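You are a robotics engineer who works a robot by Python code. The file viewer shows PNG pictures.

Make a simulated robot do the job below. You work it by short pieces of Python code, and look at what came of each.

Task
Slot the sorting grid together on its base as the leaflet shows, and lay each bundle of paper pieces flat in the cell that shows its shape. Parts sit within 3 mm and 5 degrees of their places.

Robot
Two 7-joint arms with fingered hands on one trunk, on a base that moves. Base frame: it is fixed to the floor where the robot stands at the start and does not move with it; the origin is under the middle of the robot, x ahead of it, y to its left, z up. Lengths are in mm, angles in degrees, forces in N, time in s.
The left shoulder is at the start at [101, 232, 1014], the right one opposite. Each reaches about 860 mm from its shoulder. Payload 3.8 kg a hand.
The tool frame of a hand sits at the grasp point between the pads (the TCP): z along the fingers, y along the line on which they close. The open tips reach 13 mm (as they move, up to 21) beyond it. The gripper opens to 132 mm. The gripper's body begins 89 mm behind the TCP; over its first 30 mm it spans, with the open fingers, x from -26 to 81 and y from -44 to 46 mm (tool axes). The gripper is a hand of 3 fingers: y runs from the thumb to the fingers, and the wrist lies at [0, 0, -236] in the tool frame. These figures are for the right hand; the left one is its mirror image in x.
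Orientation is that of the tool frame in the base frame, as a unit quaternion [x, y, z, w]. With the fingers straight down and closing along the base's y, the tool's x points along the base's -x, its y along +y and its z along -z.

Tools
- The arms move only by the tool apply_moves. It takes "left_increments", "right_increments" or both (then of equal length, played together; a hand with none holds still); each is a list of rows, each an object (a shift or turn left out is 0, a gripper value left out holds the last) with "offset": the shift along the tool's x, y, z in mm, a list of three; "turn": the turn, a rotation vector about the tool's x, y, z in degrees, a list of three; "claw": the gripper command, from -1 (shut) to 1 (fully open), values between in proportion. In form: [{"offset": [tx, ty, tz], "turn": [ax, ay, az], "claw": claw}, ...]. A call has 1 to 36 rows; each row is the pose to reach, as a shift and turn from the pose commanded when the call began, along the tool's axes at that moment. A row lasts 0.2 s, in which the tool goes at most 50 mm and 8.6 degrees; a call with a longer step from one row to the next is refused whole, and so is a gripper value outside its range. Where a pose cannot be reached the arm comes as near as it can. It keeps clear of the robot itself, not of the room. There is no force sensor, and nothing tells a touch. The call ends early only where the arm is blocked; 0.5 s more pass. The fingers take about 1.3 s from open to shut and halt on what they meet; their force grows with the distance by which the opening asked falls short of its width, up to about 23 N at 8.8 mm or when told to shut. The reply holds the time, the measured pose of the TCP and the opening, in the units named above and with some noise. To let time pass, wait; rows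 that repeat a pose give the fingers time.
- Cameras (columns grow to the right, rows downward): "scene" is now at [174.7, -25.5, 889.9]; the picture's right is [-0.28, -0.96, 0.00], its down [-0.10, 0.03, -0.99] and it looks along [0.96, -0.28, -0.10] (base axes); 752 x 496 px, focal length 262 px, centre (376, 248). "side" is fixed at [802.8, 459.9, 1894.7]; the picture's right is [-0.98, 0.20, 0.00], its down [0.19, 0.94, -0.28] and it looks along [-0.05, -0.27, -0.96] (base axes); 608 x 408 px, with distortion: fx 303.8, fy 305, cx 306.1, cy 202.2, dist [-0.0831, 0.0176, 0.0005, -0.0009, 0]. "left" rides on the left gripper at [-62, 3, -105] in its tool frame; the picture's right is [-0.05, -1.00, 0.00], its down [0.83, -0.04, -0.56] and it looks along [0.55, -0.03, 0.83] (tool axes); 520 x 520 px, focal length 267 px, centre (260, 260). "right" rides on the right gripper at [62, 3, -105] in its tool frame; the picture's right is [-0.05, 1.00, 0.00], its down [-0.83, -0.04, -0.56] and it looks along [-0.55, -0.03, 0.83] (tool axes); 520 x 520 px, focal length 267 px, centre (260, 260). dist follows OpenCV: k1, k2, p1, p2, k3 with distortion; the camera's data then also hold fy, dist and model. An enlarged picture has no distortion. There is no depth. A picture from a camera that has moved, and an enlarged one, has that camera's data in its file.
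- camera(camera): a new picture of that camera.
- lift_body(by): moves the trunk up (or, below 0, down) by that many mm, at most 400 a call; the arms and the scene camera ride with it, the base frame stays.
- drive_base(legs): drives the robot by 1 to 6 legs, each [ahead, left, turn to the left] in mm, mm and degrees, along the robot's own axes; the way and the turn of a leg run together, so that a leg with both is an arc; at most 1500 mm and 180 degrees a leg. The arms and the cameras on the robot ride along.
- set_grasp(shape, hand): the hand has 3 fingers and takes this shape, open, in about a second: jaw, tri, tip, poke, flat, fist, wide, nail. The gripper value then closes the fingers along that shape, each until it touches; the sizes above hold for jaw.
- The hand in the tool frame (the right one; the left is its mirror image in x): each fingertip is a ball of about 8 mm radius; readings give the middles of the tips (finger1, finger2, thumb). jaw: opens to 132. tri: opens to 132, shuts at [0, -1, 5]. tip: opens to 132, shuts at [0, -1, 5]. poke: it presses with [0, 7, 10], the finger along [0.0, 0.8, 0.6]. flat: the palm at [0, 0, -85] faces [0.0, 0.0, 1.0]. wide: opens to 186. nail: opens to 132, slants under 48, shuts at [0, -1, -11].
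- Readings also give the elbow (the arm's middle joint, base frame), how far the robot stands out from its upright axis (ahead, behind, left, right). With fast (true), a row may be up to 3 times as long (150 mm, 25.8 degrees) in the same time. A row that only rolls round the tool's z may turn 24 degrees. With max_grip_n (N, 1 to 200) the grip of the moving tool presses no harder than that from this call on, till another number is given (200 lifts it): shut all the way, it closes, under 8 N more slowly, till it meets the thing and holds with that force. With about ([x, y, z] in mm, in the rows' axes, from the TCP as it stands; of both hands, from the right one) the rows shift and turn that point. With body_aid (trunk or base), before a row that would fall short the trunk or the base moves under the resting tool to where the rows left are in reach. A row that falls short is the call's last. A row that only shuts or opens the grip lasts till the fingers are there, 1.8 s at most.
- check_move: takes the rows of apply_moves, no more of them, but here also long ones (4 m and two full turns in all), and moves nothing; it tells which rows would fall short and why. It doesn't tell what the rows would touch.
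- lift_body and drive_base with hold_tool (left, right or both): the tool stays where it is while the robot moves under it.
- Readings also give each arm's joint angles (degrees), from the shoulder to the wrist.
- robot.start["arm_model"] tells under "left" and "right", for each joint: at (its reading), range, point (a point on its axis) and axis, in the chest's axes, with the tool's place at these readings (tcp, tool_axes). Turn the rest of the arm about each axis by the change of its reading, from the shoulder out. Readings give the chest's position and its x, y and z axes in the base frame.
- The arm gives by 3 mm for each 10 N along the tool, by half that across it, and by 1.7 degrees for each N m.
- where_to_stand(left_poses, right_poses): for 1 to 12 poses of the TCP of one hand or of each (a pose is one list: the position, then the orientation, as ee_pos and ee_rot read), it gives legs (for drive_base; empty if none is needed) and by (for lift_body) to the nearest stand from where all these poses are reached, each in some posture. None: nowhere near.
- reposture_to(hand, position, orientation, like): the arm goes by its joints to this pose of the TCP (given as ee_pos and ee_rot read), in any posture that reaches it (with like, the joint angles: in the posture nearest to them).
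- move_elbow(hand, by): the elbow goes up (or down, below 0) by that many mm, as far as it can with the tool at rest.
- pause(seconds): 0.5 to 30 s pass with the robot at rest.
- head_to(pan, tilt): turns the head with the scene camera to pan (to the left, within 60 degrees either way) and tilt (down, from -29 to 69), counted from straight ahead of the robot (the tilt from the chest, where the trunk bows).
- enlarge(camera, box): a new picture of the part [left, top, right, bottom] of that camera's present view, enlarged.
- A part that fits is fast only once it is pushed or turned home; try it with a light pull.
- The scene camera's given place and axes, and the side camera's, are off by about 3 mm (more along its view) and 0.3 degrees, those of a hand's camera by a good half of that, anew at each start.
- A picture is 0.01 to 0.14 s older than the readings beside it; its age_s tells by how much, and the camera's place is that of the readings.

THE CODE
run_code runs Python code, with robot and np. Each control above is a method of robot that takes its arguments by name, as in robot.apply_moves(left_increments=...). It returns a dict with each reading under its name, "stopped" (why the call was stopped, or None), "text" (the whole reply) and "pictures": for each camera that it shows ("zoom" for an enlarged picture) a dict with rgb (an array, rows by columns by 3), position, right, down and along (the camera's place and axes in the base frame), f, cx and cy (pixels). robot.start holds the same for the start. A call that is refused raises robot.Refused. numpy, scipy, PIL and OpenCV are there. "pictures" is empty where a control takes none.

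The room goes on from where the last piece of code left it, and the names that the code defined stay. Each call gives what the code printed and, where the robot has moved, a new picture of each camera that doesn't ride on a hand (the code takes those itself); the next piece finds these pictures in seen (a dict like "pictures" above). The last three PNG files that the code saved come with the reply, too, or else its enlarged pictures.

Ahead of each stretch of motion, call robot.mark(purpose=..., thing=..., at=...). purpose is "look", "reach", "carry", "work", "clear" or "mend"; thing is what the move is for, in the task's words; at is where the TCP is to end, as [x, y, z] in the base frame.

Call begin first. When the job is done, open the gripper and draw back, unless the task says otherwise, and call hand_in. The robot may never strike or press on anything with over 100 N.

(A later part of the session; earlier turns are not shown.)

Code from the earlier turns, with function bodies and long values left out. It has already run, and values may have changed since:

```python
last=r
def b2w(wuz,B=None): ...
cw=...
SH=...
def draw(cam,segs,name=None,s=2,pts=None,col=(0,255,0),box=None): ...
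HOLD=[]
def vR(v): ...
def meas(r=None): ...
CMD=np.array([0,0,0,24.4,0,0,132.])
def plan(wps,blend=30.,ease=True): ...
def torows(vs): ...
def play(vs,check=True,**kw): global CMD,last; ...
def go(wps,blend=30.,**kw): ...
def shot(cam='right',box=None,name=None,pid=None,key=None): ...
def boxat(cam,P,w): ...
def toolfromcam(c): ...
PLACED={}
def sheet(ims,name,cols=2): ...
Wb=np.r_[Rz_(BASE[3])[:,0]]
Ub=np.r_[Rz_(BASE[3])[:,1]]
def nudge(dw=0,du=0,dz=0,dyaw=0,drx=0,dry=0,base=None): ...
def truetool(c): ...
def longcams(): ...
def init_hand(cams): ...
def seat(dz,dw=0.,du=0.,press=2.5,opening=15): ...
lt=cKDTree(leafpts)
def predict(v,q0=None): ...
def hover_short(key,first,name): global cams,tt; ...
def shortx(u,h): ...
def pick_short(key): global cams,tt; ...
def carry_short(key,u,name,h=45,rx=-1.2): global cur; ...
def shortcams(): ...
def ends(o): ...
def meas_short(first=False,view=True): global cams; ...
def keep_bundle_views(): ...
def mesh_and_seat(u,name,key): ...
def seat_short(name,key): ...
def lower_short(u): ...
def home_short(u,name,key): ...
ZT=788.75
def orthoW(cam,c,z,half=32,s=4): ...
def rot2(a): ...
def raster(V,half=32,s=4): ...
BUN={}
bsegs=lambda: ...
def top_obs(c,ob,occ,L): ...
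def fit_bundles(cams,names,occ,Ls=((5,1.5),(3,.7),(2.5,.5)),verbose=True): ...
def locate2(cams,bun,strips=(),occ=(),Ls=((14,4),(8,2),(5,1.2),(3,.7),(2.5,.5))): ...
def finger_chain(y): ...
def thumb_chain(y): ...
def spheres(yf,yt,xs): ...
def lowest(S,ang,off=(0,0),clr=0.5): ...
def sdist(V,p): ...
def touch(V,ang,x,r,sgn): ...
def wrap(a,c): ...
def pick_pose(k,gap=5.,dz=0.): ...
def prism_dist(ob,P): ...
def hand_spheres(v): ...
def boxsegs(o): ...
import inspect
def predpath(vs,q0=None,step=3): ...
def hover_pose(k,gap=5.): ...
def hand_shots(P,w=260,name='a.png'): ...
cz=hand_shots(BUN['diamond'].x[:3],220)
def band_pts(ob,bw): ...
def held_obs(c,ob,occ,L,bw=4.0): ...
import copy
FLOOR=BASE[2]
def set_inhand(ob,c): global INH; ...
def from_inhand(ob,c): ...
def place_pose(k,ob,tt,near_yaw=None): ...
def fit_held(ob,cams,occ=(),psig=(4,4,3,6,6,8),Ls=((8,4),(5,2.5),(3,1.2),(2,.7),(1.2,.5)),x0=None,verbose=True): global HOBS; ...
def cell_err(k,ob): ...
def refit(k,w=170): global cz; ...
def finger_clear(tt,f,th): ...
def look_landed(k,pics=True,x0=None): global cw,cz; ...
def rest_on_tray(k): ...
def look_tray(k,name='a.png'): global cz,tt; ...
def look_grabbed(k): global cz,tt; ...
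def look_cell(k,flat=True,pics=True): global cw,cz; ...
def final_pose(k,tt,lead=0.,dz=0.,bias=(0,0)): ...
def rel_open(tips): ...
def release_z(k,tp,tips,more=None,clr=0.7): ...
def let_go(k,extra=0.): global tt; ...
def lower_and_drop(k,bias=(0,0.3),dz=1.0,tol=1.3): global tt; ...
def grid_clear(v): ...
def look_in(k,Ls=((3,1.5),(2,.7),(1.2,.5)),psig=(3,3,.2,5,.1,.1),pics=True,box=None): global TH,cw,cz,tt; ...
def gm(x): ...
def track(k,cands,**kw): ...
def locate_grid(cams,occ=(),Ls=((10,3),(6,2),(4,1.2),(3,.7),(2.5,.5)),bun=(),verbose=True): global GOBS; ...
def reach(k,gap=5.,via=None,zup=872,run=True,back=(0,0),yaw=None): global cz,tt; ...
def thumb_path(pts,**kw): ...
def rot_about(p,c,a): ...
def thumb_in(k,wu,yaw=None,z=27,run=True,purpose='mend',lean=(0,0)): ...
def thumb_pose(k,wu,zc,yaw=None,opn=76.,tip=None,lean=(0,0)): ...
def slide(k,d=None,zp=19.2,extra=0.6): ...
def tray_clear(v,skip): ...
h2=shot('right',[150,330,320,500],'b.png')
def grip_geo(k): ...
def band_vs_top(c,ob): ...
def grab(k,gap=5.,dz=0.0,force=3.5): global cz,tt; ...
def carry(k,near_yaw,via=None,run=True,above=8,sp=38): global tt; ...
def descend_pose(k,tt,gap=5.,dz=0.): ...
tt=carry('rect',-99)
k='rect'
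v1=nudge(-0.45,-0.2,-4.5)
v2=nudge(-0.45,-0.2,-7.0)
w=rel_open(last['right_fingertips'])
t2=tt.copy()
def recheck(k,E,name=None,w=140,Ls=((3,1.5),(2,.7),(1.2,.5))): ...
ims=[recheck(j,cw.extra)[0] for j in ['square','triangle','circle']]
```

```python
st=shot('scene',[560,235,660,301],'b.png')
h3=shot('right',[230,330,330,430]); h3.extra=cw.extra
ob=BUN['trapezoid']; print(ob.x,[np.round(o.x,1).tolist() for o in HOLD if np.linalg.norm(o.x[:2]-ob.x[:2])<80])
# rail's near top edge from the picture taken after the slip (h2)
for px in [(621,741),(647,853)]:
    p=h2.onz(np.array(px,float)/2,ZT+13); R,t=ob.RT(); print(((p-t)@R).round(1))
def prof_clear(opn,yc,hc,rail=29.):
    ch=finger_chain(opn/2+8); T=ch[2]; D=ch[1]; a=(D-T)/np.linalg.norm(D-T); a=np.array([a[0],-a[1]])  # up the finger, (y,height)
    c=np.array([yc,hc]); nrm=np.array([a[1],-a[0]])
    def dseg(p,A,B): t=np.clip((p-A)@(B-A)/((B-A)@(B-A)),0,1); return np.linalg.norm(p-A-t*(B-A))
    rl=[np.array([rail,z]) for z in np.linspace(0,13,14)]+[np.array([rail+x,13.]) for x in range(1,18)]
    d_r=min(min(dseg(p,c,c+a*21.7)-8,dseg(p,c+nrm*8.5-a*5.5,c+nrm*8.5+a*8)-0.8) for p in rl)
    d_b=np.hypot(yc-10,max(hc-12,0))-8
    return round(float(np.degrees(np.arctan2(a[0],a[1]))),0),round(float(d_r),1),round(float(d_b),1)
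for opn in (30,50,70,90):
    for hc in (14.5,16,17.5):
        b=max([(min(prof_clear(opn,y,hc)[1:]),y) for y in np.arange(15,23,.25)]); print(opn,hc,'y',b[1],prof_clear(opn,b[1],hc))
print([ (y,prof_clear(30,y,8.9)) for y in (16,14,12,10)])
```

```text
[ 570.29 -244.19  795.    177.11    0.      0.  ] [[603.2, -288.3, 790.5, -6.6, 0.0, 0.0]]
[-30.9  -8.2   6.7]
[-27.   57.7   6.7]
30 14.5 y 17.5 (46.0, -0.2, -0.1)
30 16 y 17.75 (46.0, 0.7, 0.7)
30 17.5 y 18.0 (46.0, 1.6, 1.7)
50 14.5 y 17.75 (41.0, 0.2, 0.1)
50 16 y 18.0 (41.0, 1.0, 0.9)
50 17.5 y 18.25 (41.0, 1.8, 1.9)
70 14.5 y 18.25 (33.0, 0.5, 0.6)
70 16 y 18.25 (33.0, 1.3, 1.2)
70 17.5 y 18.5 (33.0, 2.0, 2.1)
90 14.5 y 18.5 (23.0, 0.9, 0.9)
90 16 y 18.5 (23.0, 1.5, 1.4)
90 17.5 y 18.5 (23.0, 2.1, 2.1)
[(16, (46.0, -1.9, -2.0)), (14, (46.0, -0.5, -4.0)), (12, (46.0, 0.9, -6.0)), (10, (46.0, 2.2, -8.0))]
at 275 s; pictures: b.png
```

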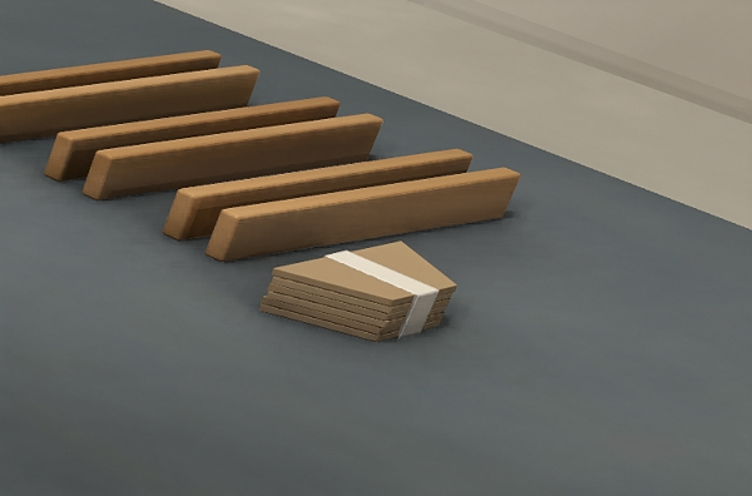

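```python
k='trapezoid'; hv=hover_pose(k,4); EY=vR(hv)[:,1]; hv[:3]-=EY*2; hv[2]=820
up=CMD.copy(); up[2]=872; w2=hv.copy(); w2[2]=868
via=np.r_[b2w(np.array([-45,-170,0.]))[:2],872,-96,0,0,26]
vs=plan([(up,20,12),(w2,47,40),(hv,22)]); print(len(vs),hv); predpath(vs)
D=np.array([CMD]+vs); cl=min(min(grid_clear(D[i]*(1-t)+D[i+1]*t+[0,0,1.5,0,0,0,0])) for i in range(9) for t in (.5,1)); print('clear',cl); assert cl>1
robot.mark(purpose='reach',thing='trapezoid bundle of paper pieces',at=(pick_pose(k,4)[:3]-EY*14.5).round(1).tolist())
r=play(vs); tt=look_tray(k); print(pick_pose(k,4))
```

```text
16 [ 567.99 -243.28  820.    -92.89    0.      0.     28.  ]
0 [708. 262. 857. -99.] q [ 68.  63. -54.  96.  79. -89.  79.] e 0.0 elb [ 579.   -7. 1105.] [np.float64(268.0), np.float64(124.0), np.float64(124.0)]
3 [682. 167. 871. -98.] q [ 59.  80. -50. 109.  85. -84.  74.] e 0.0 elb [ 537.  -92. 1144.] [np.float64(331.0), np.float64(153.0), np.float64(140.0)]
6 [646.  38. 870. -96.] q [ 44. 105. -52. 116.  94. -64.  58.] e 0.0 elb [ 458. -157. 1233.] [np.float64(364.0), np.float64(244.0), np.float64(236.0)]
9 [610. -91. 869. -95.] q [ 39. 123. -68. 114. 110. -45.  30.] e 0.0 elb [ 401. -159. 1308.] [np.float64(365.0), np.float64(363.0), np.float64(358.0)]
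12 [ 575. -218.  867.  -93.] q [ 43. 127. -89. 101. 130. -40.  -6.] e 0.0 elb [ 376. -163. 1320.] [np.float64(364.0), np.float64(486.0), np.float64(484.0)]
15 [ 568. -243.  820.  -93.] q [ 44. 121. -96.  95. 136. -34. -14.] e 0.0 elb [ 396. -170. 1290.] [np.float64(364.0), np.float64(498.0), np.float64(509.0)]
clear 4.7
t 279.0 stopped None | pose [ 567.53 -243.58  823.25  -93.05   -0.08    0.29   26.3 ] err [-0.46 -0.3   3.25 -0.16 -0.08  0.29] read-cam [ 0.17 -0.02 -0.95  0.05 -0.08 -0.12] 
  q [38.3, 120.9, -92.1, 95.0, 138.8, -33.7, -15.9] elbow [399.9, -168.0, 1294.0] leaf 365 tips [[11.4, 22.4, 5.5], [-11.9, 21.4, 6.2], [0.6, -23.0, 3.3]]
located 57 pts; tcp [ 568.69 -243.99  821.91  -93.09   -0.11    0.29] err [ 0.7  -0.71  1.91 -0.2  -0.11  0.29] vs reading [ 0.99 -0.39 -0.39] sd [0.33 0.36 0.26]
held [ 570.29 -244.21  795.    177.26   -0.     -0.  ] sd [0.03 0.04 0.05 0.12 0.05 0.05] [array([ 3.89, -0.21])] [(66, 0.08), (22, 0.38)]
refit by [-0.   -0.02 -0.    0.15]
[ 570.29 -244.21  802.65  -92.74    0.      0.     28.  ]
at 279 s; pictures: scene, side, a.png
```

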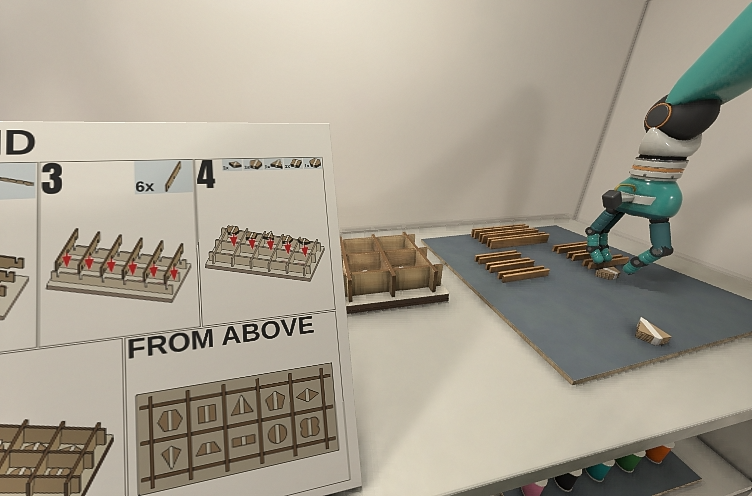

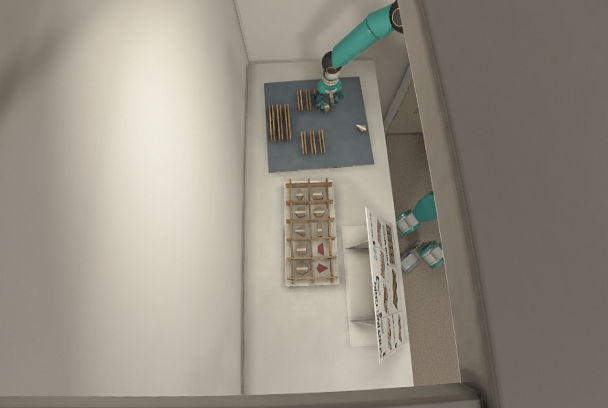

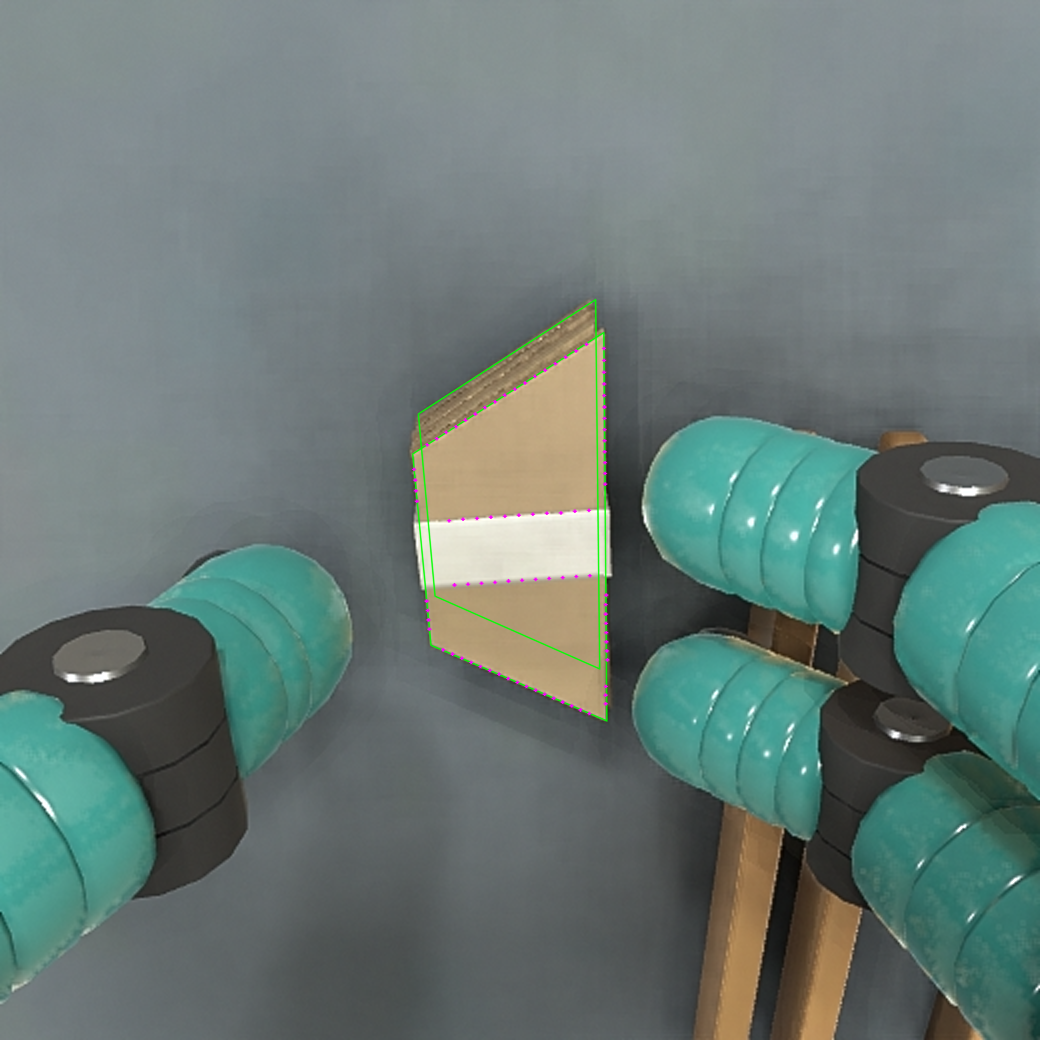

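```python
ob=BUN[k]; R,t=ob.RT()
for px in [(708,1038),(735,810),(800,431)]: print(((cz.onz(np.array(px,float)/2,ZT+13)-t)@R).round(1))
EY=vR(np.r_[tt,0])[:,1]; EY[2]=0; tips=np.array(last['right_fingertips']); fy=tips[:2,1].mean(); fz=tips[:2,2].mean()
def fpose(y,h):
    v=CMD.copy(); v[:2]+=(ob.x[:3]+EY*(y-fy))[:2]-tt[:2]; v[2]+=ZT+h+fz-tt[2]; v[3]+=0.4; return v
vs=[fpose(*p) for p in [(19.3,21.5),(18.2,17.7),(14,16.9),(7.5,16.9),(2,16.9)]]
r=play(vs)
x0=ob.x.copy(); cz=shot('right',boxat('right',ob.x[:3]-EY*14,220)); init_hand([cz]); 
p0=tt[:3]+vs[-1][:3]-(vs[-1][:3]*0+fpose(20.3,27.3)[:3]*0) if False else None
def locate_dr(c):
    """no other landmark near: mean of commanded, read and camera poses with their usual offsets"""
    m=meas(); R,p=toolfromcam(c); c.extra=np.zeros(6); t0=truetool(c)
    p0=(CMD[:3]+[0.5,-0.8,2.2]+m[:3]+[0.5,-1.2,-0.2]+p+[0.9,0,-0.6])/3
    c.extra=np.r_[c.R0.T@(p0-t0[:3]),0,0,0]; return truetool(c)
def look_free(k,guess,name='a.png'):
    """bundle flat on the tray; the hand's height is taken from the bundle's apparent size"""
    global tt,cz
    ob=BUN[k]; ob.x[:3]=guess; ob.x[2]=795.0; cz=shot('right',boxat('right',ob.x[:3],220)); tt=locate_dr(cz)
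    fit_held(ob,[cz],psig=(5,5,2,8,.05,.05)); dz=ob.x[2]-795.0; ob.x[2]=795.0; tt[2]-=dz
    cz.extra[:3]+=cz.R0.T@np.array([0,0,-dz]); print('tcp',tt,'dz',round(dz,2),'bundle',ob.x[:4]); draw(cz,ob.segs(),name,s=2,pts=HOBS[0]); return tt
tt=look_free(k,x0[:3]-EY*14.3); print('moved',ob.x[:4]-x0[:4])
```

```text
[-24.   77.3   6.8]
[-25.9  36.8   6.8]
[-30.1 -11.9   6.8]
t 280.4 stopped None | pose [ 549.74 -243.45  812.23  -92.6     0.01    0.22   26.3 ] err [ 0.02 -1.02  2.64 -0.11  0.01  0.22] read-cam [ 0.56  2.05 -0.13  0.16 -0.17 -0.05] 
  q [37.7, 121.4, -94.5, 97.8, 139.9, -29.9, -17.9] elbow [396.0, -168.1, 1294.7] leaf 365 tips [[11.4, 22.4, 5.5], [-11.9, 21.4, 6.2], [0.6, -23.0, 3.3]]
held [ 558.02 -243.24  794.39  173.04   -0.     -0.01] sd [0.04 0.11 0.24 0.15 0.05 0.05] [array([ 3.84, -0.16])] [(41, 0.07), (21, 0.33)]
tcp [ 550.55 -243.09  812.39  -92.6     0.01    0.22] dz -0.61 bundle [ 558.02 -243.24  795.    173.04]
moved [-12.27   0.97   0.    -4.23]
at 280 s; pictures: scene, side, a.png
```

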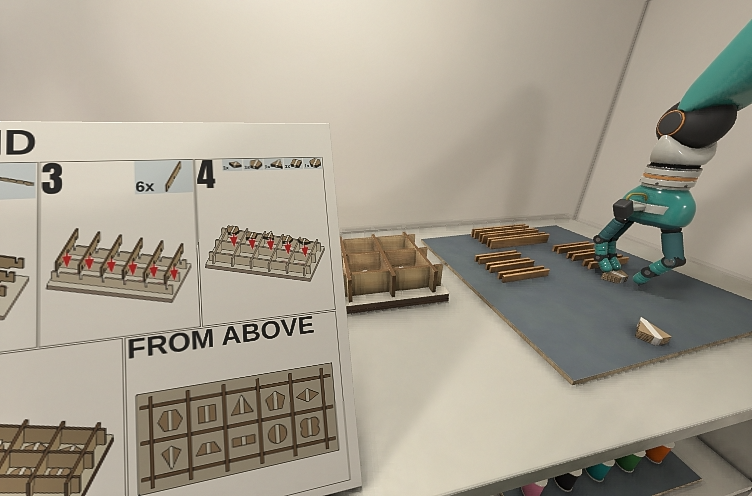

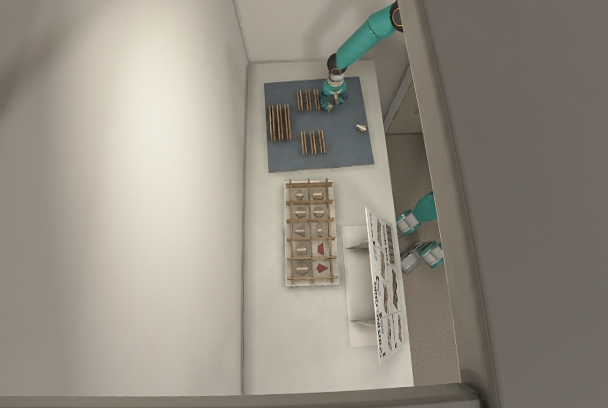

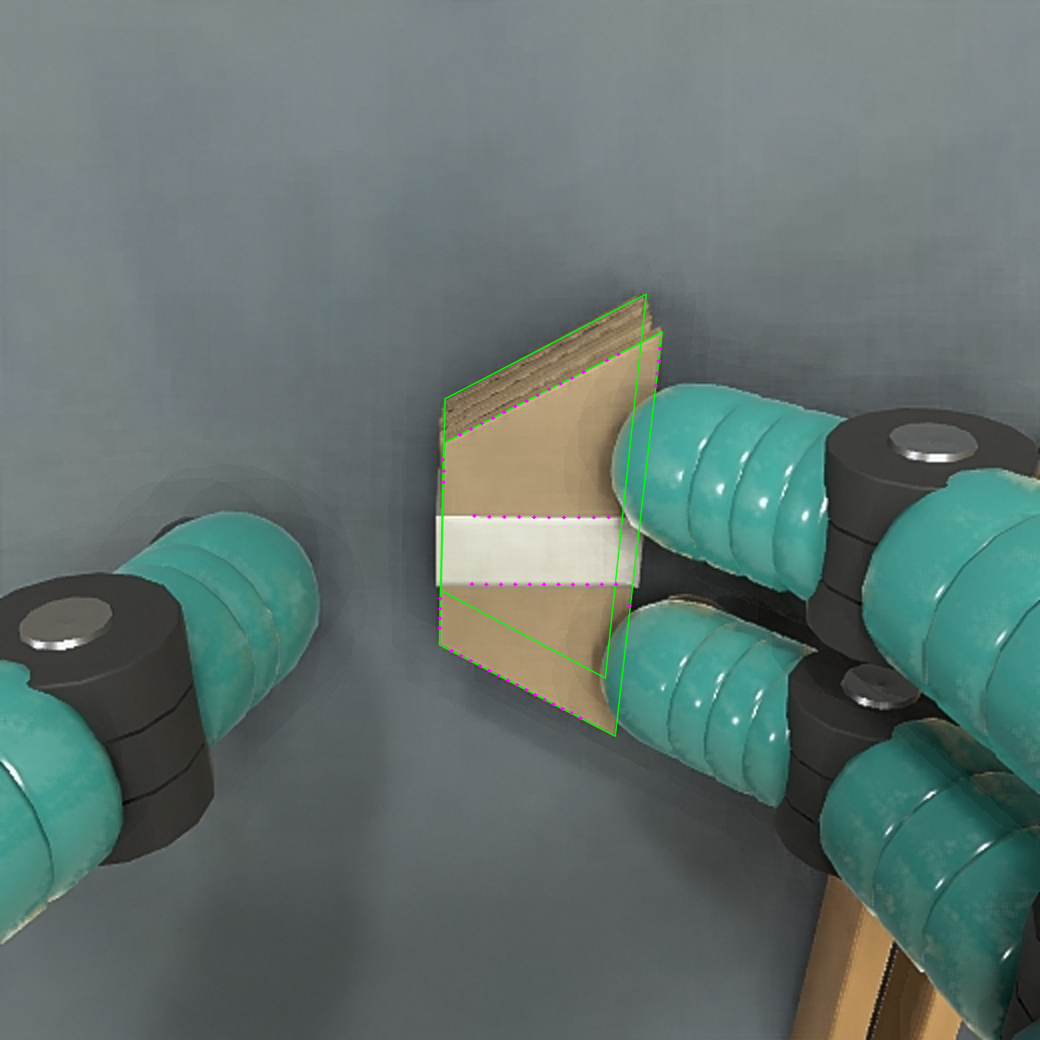

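```python
v=descend_pose(k,tt,4,0.0); v1=CMD.copy(); v1[:4]=CMD[:4]*0.25+v[:4]*0.75; v1[2]=CMD[2]+0.3; v2=v.copy(); v2[2]+=4.5
r=play([v1,v2,v])
tt=look_free(k,ob.x[:3].copy(),'b.png'); e=pick_pose(k,4)[:3]-tt[:3]; print('short by',e)
def close_free(k,e,force):
    global tt
    vc=CMD.copy(); vc[6]=0; vs=[vc]
    if e[2]<-0.7 or np.linalg.norm(e[:2])>1.5:
        v=CMD.copy(); v[:3]+=e; vc[:3]=v[:3]; vs=[v,vc]
    r=play(vs,max_grip_n=force); tt=look_free(k,BUN[k].x[:3].copy()); set_inhand(BUN[k],cz)
    print('in hand',vR(np.r_[tt,0]).T@(BUN[k].x[:3]-tt[:3]))
if np.linalg.norm(e)<3: close_free(k,e,6)
```

```text
t 281.5 stopped None | pose [ 556.46 -243.06  803.56  -96.53   -0.08    0.19   26.9 ] err [-0.73 -0.49  3.71  0.32 -0.08  0.19] read-cam [ 1.34  0.06  0.14  0.05  0.   -0.1 ] 
  q [36.9, 119.4, -93.6, 96.0, 139.8, -29.8, -13.4] elbow [405.1, -166.5, 1284.6] leaf 365 tips [[11.4, 22.4, 5.5], [-11.9, 21.4, 6.2], [0.6, -23.0, 3.3]]
held [ 558.08 -243.69  795.05  173.19   -0.01   -0.01] sd [0.03 0.09 0.17 0.12 0.05 0.05] [array([ 3.89, -0.23])] [(69, 0.16), (22, 0.41)]
tcp [ 557.78 -243.55  802.79  -96.53   -0.08    0.19] dz 0.05 bundle [ 558.08 -243.69  795.    173.19]
short by [ 0.3  -0.14 -0.14]
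t 282.2 stopped None | pose [ 556.7  -242.74  804.11  -96.61   -0.1     0.14   10.7 ] err [-0.48 -0.16  4.26  0.24 -0.1   0.14] read-cam [ 1.    0.14 -0.21  0.12 -0.06 -0.13] 
  q [36.9, 119.5, -93.6, 96.0, 139.7, -29.9, -13.4] elbow [405.1, -166.5, 1284.6] leaf 365 tips [[12.4, 16.5, 6.2], [-12.0, 15.7, 6.6], [-0.8, -16.7, 5.1]]
held [ 557.45 -243.16  794.32  171.29   -0.01   -0.02] sd [0.04 0.1  0.17 0.11 0.05 0.05] [array([ 3.9 , -0.19])] [(46, 0.06), (22, 0.42)]
tcp [ 557.83 -243.3   803.76  -96.61   -0.1     0.14] dz -0.68 bundle [ 557.45 -243.16  795.    171.29]
in hand [ 0.08 -0.41  8.76]
at 282 s; pictures: scene, side, b.png, a.png
```

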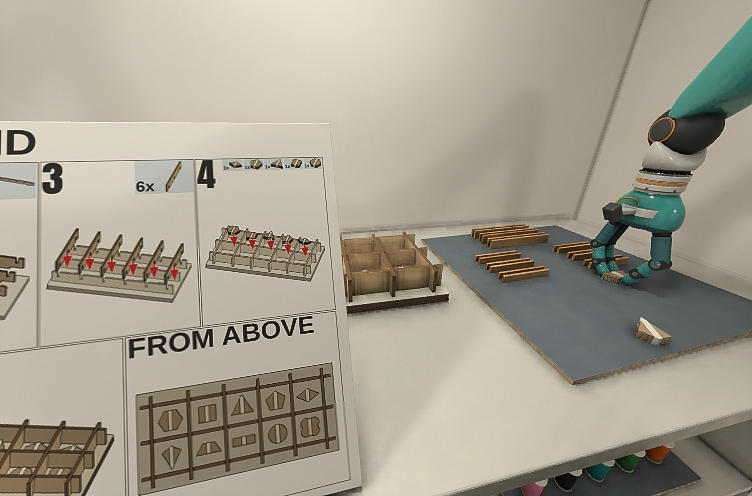

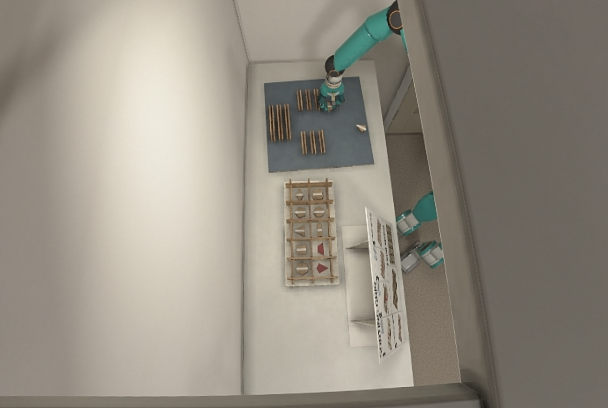

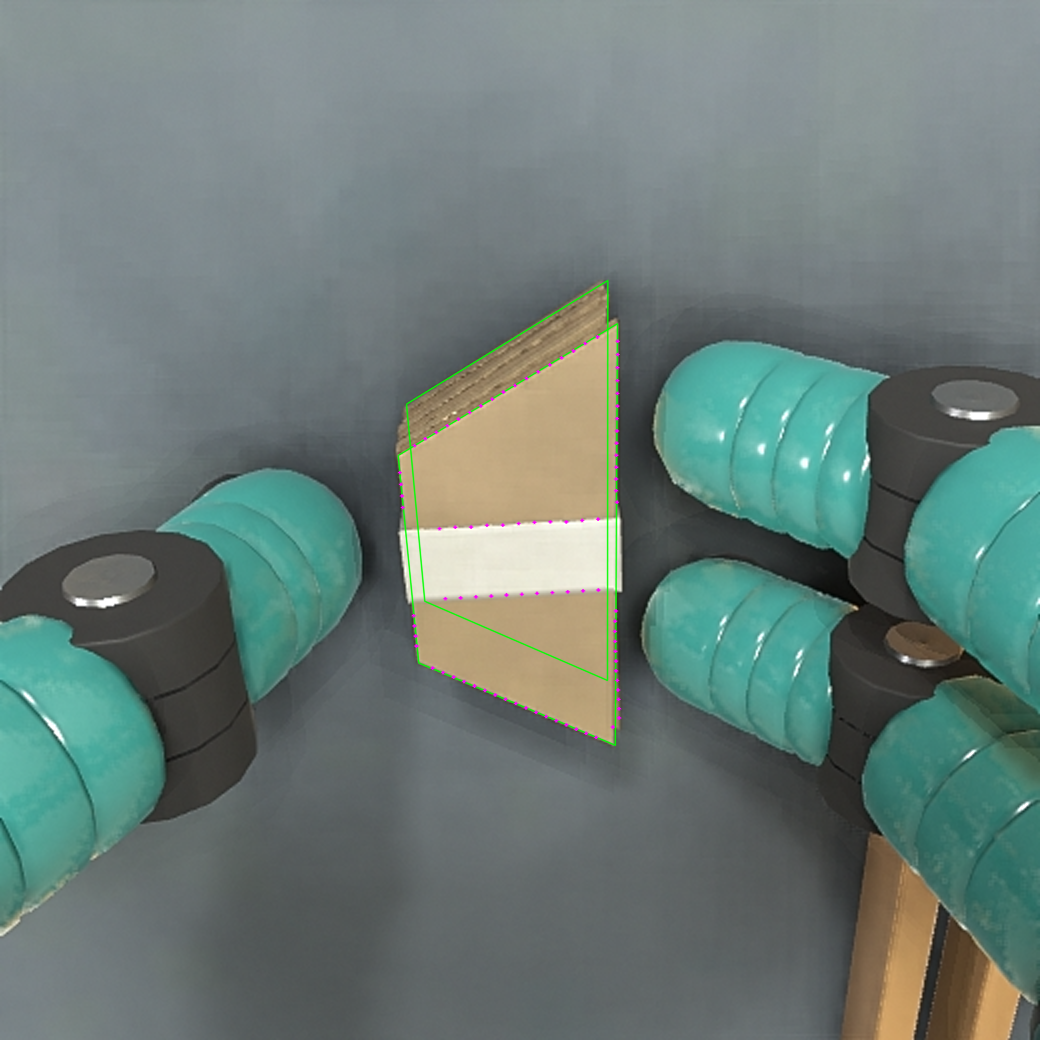

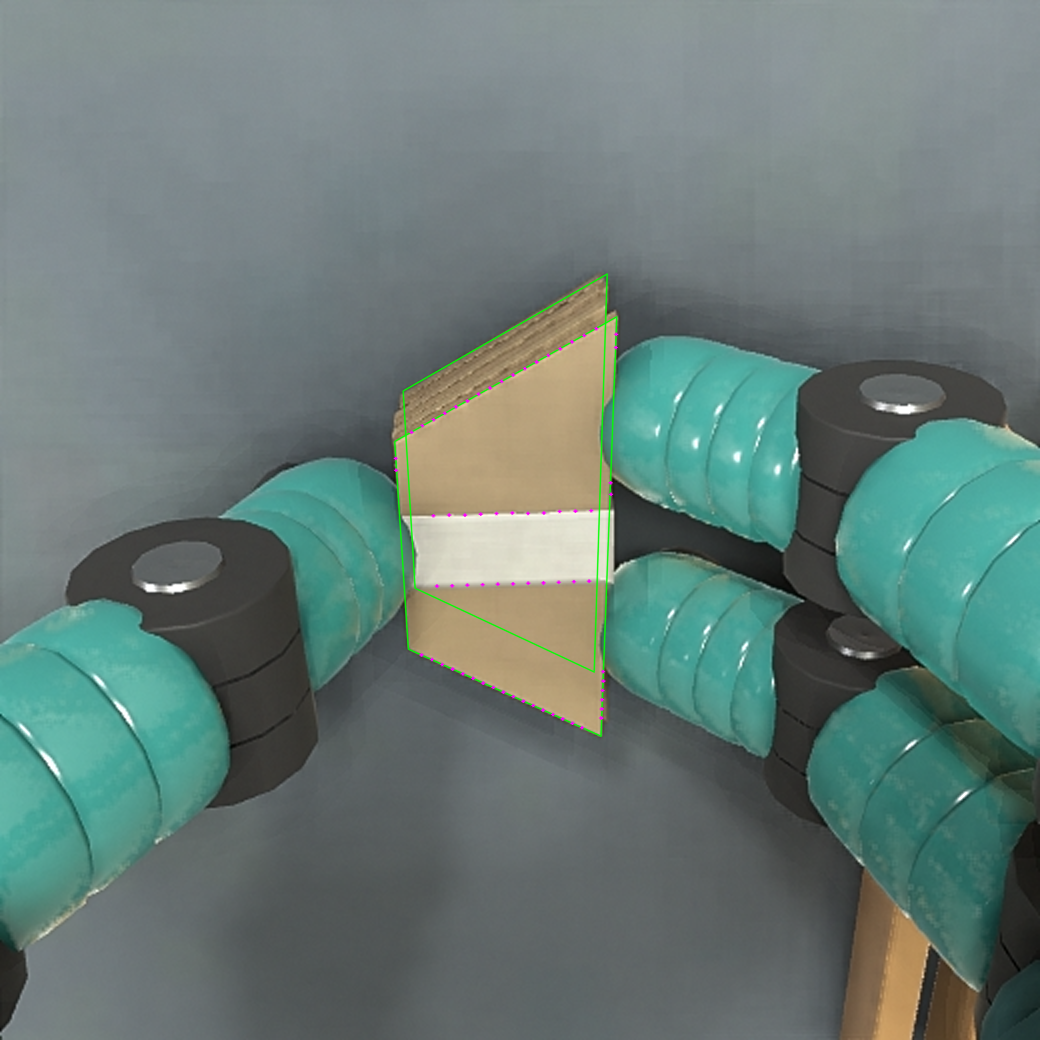

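```python
via=np.r_[b2w(np.array([-30,-110,0.]))[:2],872,45,0,0,0]
vs=carry('trapezoid',81,via=via,run=False)
def leaf_hand(vs):
    out=[]
    for v in vs:
        R=vR(v); P=np.array([[62,3,-105],[85,3,-125],[0,62,-48],[0,-60,-48],[-50,0,-130],[0,0,-130]])@R.T+v[:3]; out.append(int(lt.query(P)[0].min()))
    return out
print(leaf_hand(vs)); print(robot.check_move(right_increments=torows(vs))['text'])
```

```text
[719.37 328.73 803.76  82.74  -0.1    0.14] release tcp z 846.2 bottom over floor 32.7
27 rows
least height over the walls 18.7
0 [ 557. -243.  814.  -97.] q [ 37. 121. -93.  97. 139. -31. -13.] e 0.0 elb [ 400. -167. 1293.] [np.float64(365.0), np.float64(497.0), np.float64(509.0)]
3 [ 564. -223.  870.  -90.] q [ 38. 129. -87. 102. 135. -38. -14.] e 0.0 elb [ 376. -156. 1329.] [np.float64(365.0), np.float64(490.0), np.float64(489.0)]
6 [ 588. -154.  870.  -65.] q [ 38. 127. -77. 110. 121. -40. -18.] e 0.0 elb [ 384. -155. 1326.] [np.float64(365.0), np.float64(425.0), np.float64(420.0)]
9 [612. -86. 871. -41.] q [ 40. 122. -68. 114. 110. -46. -23.] e 0.0 elb [ 401. -159. 1307.] [np.float64(364.0), np.float64(358.0), np.float64(353.0)]
12 [636. -18. 871. -16.] q [ 44. 114. -60. 116. 101. -56. -32.] e 0.0 elb [ 430. -162. 1270.] [np.float64(363.0), np.float64(295.0), np.float64(288.0)]
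15 [659.  51. 871.   8.] q [ 51. 102. -56. 114.  94. -67. -46.] e 0.0 elb [ 470. -151. 1222.] [np.float64(362.0), np.float64(237.0), np.float64(228.0)]
18 [683. 120. 872.  33.] q [ 59.  89. -55. 110.  89. -77. -62.] e 0.0 elb [ 515. -118. 1177.] [np.float64(347.0), np.float64(187.0), np.float64(176.0)]
21 [703. 213. 872.  58.] q [ 68.  74. -58. 102.  85. -84. -80.] e 0.0 elb [ 564.  -51. 1141.] [np.float64(304.0), np.float64(145.0), np.float64(131.0)]
24 [718. 316. 871.  80.] q [ 78.  57. -62.  89.  82. -88. -98.] e 0.0 elb [ 597.   43. 1122.] [np.float64(231.0), np.float64(122.0), np.float64(125.0)]
26 [720. 330. 852.  83.] q [  77.   54.  -63.   86.   80.  -86. -101.] e 0.0 elb [ 598.   57. 1112.] [np.float64(216.0), np.float64(111.0), np.float64(125.0)]
[433, 430, 425, 406, 384, 364, 345, 328, 312, 298, 285, 272, 260, 238, 218, 200, 183, 168, 155, 142, 130, 123, 119, 117, 117, 121, 126]
every row is in reach
right fingertips at the last pose, as now bent (base frame): [[702.0, 320.0, 848.0], [705.0, 344.0, 848.0], [736.0, 328.0, 849.0]]
at 282 s; pictures: scene, side
```

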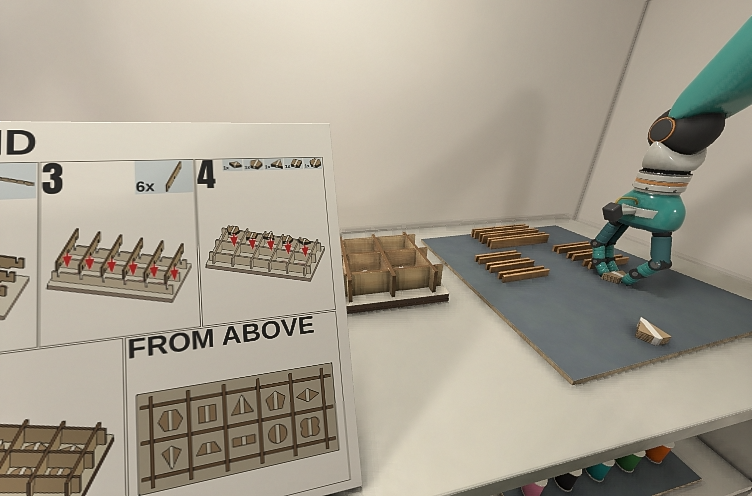

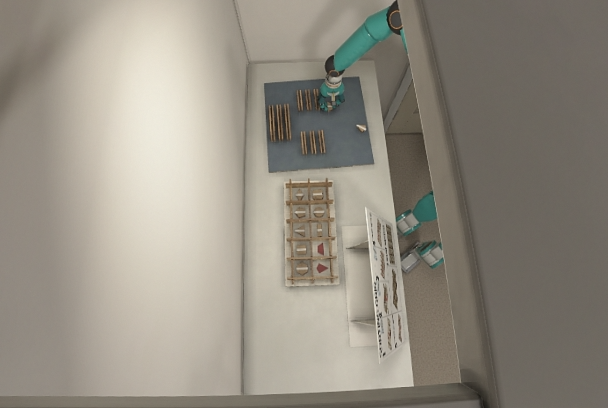

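```python
tt=carry('trapezoid',81,via=via)
```

```text
[719.37 328.73 803.76  82.74  -0.1    0.14] release tcp z 846.2 bottom over floor 32.7
27 rows
least height over the walls 18.7
t 288.0 stopped None | pose [719.73 329.84 855.17  82.94   0.07  -0.09  15.7 ] err [ 0.06  0.21  2.95  0.2   0.07 -0.09] read-cam [ 0.57 -1.04 -1.87 -0.07 -0.15  0.01] 
  q [76.6, 53.8, -62.1, 86.0, 79.8, -87.1, -101.3] elbow [602.1, 57.7, 1111.5] leaf 111 tips [[12.3, 16.0, 5.4], [-11.9, 16.2, 5.8], [-0.7, -17.3, 3.8]]
grid pts [75, 855] tcp [720.41 328.64 853.1   82.97  -0.08  -0.23] err [ 0.74 -0.99  0.87  0.23 -0.08 -0.23] vs reading [ 0.11 -0.16 -0.2 ] sd [0.22 0.23 0.12]
rigid    [ 1.05  0.14 39.54  0.23  0.36 -0.03]
free     [ 1.12  0.59 39.83 -0.15  0.31 -1.1 ]
held [720.89 329.04 844.55  -9.33   0.06  -0.03] sd [0.03 0.07 0.13 0.09 0.09 0.1 ] [array([ 4.01, -0.11])] [(40, 0.16), (21, 0.56)]
measured [ 1.05  0.64 39.75  0.03  0.06 -0.03]
at 288 s; pictures: scene, side, a.png, b.png
```

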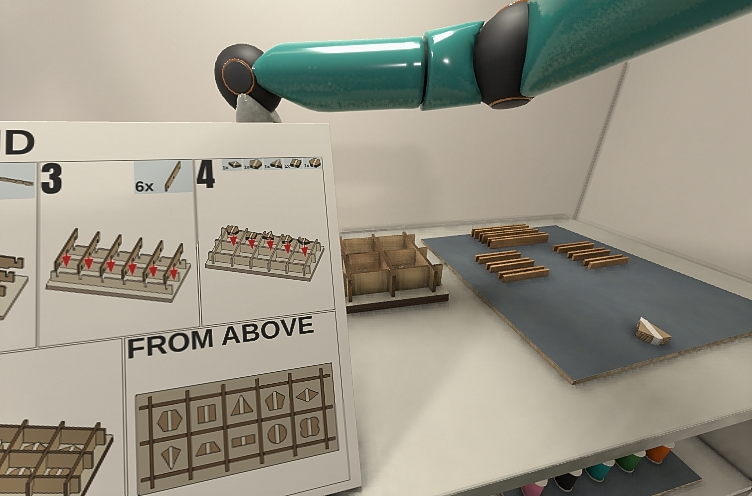

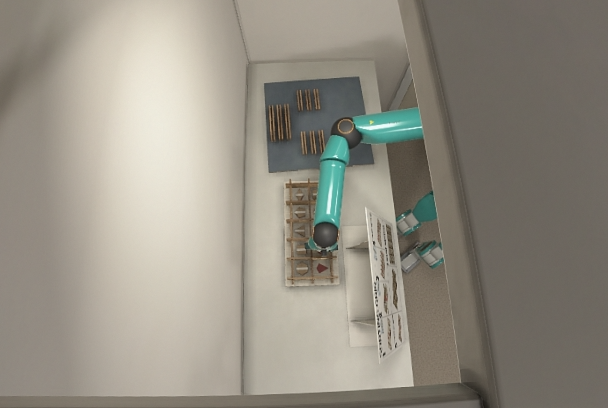

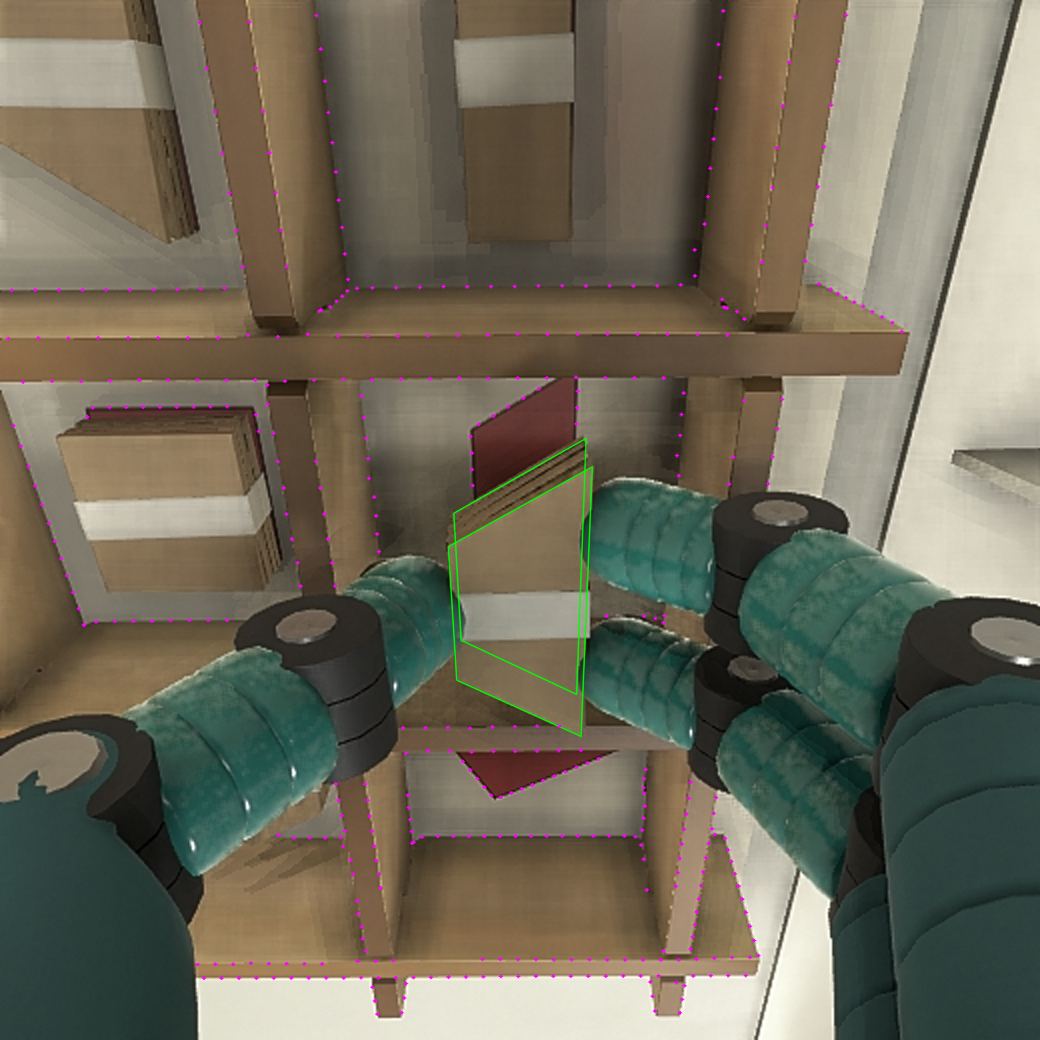

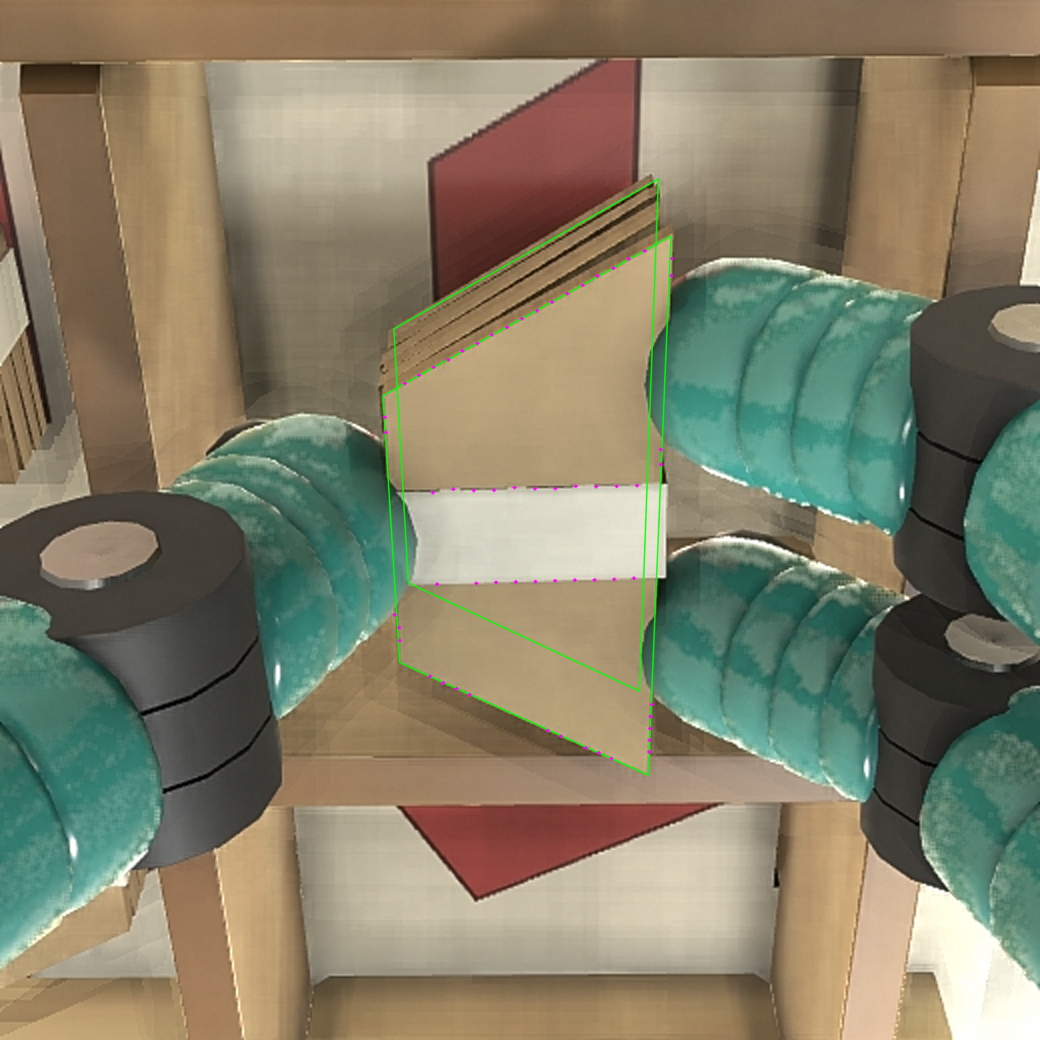

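```python
def lower_and_drop(k,bias=(0,0.3),dz=1.0,tol=1.3,force=None,lead=1.0):
    global tt
    v=final_pose(k,tt,dz=dz,bias=bias,lead=lead); r=go([(v,5)],**({'max_grip_n':force} if force else {}))
    tt=look_cell(k); R=vR(np.r_[tt,0]); e=cell_err(k,BUN[k]); b=R[:,0]*bias[0]+R[:,1]*bias[1]; b=np.array([b@Wb,b@Ub])
    w=rel_open(last['right_fingertips']); cl=finger_clear(tt,w/2+8,w/2+9); print('clear at release',cl,'off aim',e[:2]-b)
    if np.linalg.norm(e[:2]-b)<tol and abs(e[3]+lead)<1.5 and min(cl)>-0.5: let_go(k)
lower_and_drop('trapezoid',bias=(-0.7,0),dz=1.2,tol=1.2,force=3.5)
```

```text
to [718.61 329.87 846.22  81.71   0.     0.     0.  ] bottom over floor 33.7
t 288.8 stopped None | pose [717.8  331.84 848.16  82.01   0.2   -0.16  15.7 ] err [-0.81  1.98  1.94  0.3   0.2  -0.16] read-cam [ 0.9  -1.04 -0.26  0.04 -0.04  0.15] 
  q [76.1, 53.5, -62.3, 86.2, 79.2, -86.6, -100.1] elbow [596.7, 54.2, 1103.1] leaf 107 tips [[12.6, 17.3, 5.3], [-11.6, 15.6, 5.3], [-0.7, -17.3, 3.8]]
grid pts [71, 827] tcp [718.42 329.74 847.01  82.06  -0.    -0.23] err [-0.2  -0.12  0.79  0.35 -0.   -0.23] vs reading [-0.28 -1.06 -0.89] sd [0.2  0.21 0.12]
rigid    [-1.08  1.4  33.66 -0.88  0.07 -0.11]
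free     [-1.18  1.23 33.78 -1.1   0.04 -1.93]
held [718.66 330.14 838.44 -10.16  -0.01  -0.07] sd [0.03 0.08 0.13 0.1  0.09 0.1 ] [array([ 3.99, -0.13])] [(47, 0.17), (22, 0.68)]
measured [-1.33  1.36 33.64 -0.8  -0.01 -0.07]
clear at release [0.6, 0.2, 2.6] off aim [-1.31  0.66]
at 289 s; pictures: scene, side, a.png, b.png
```

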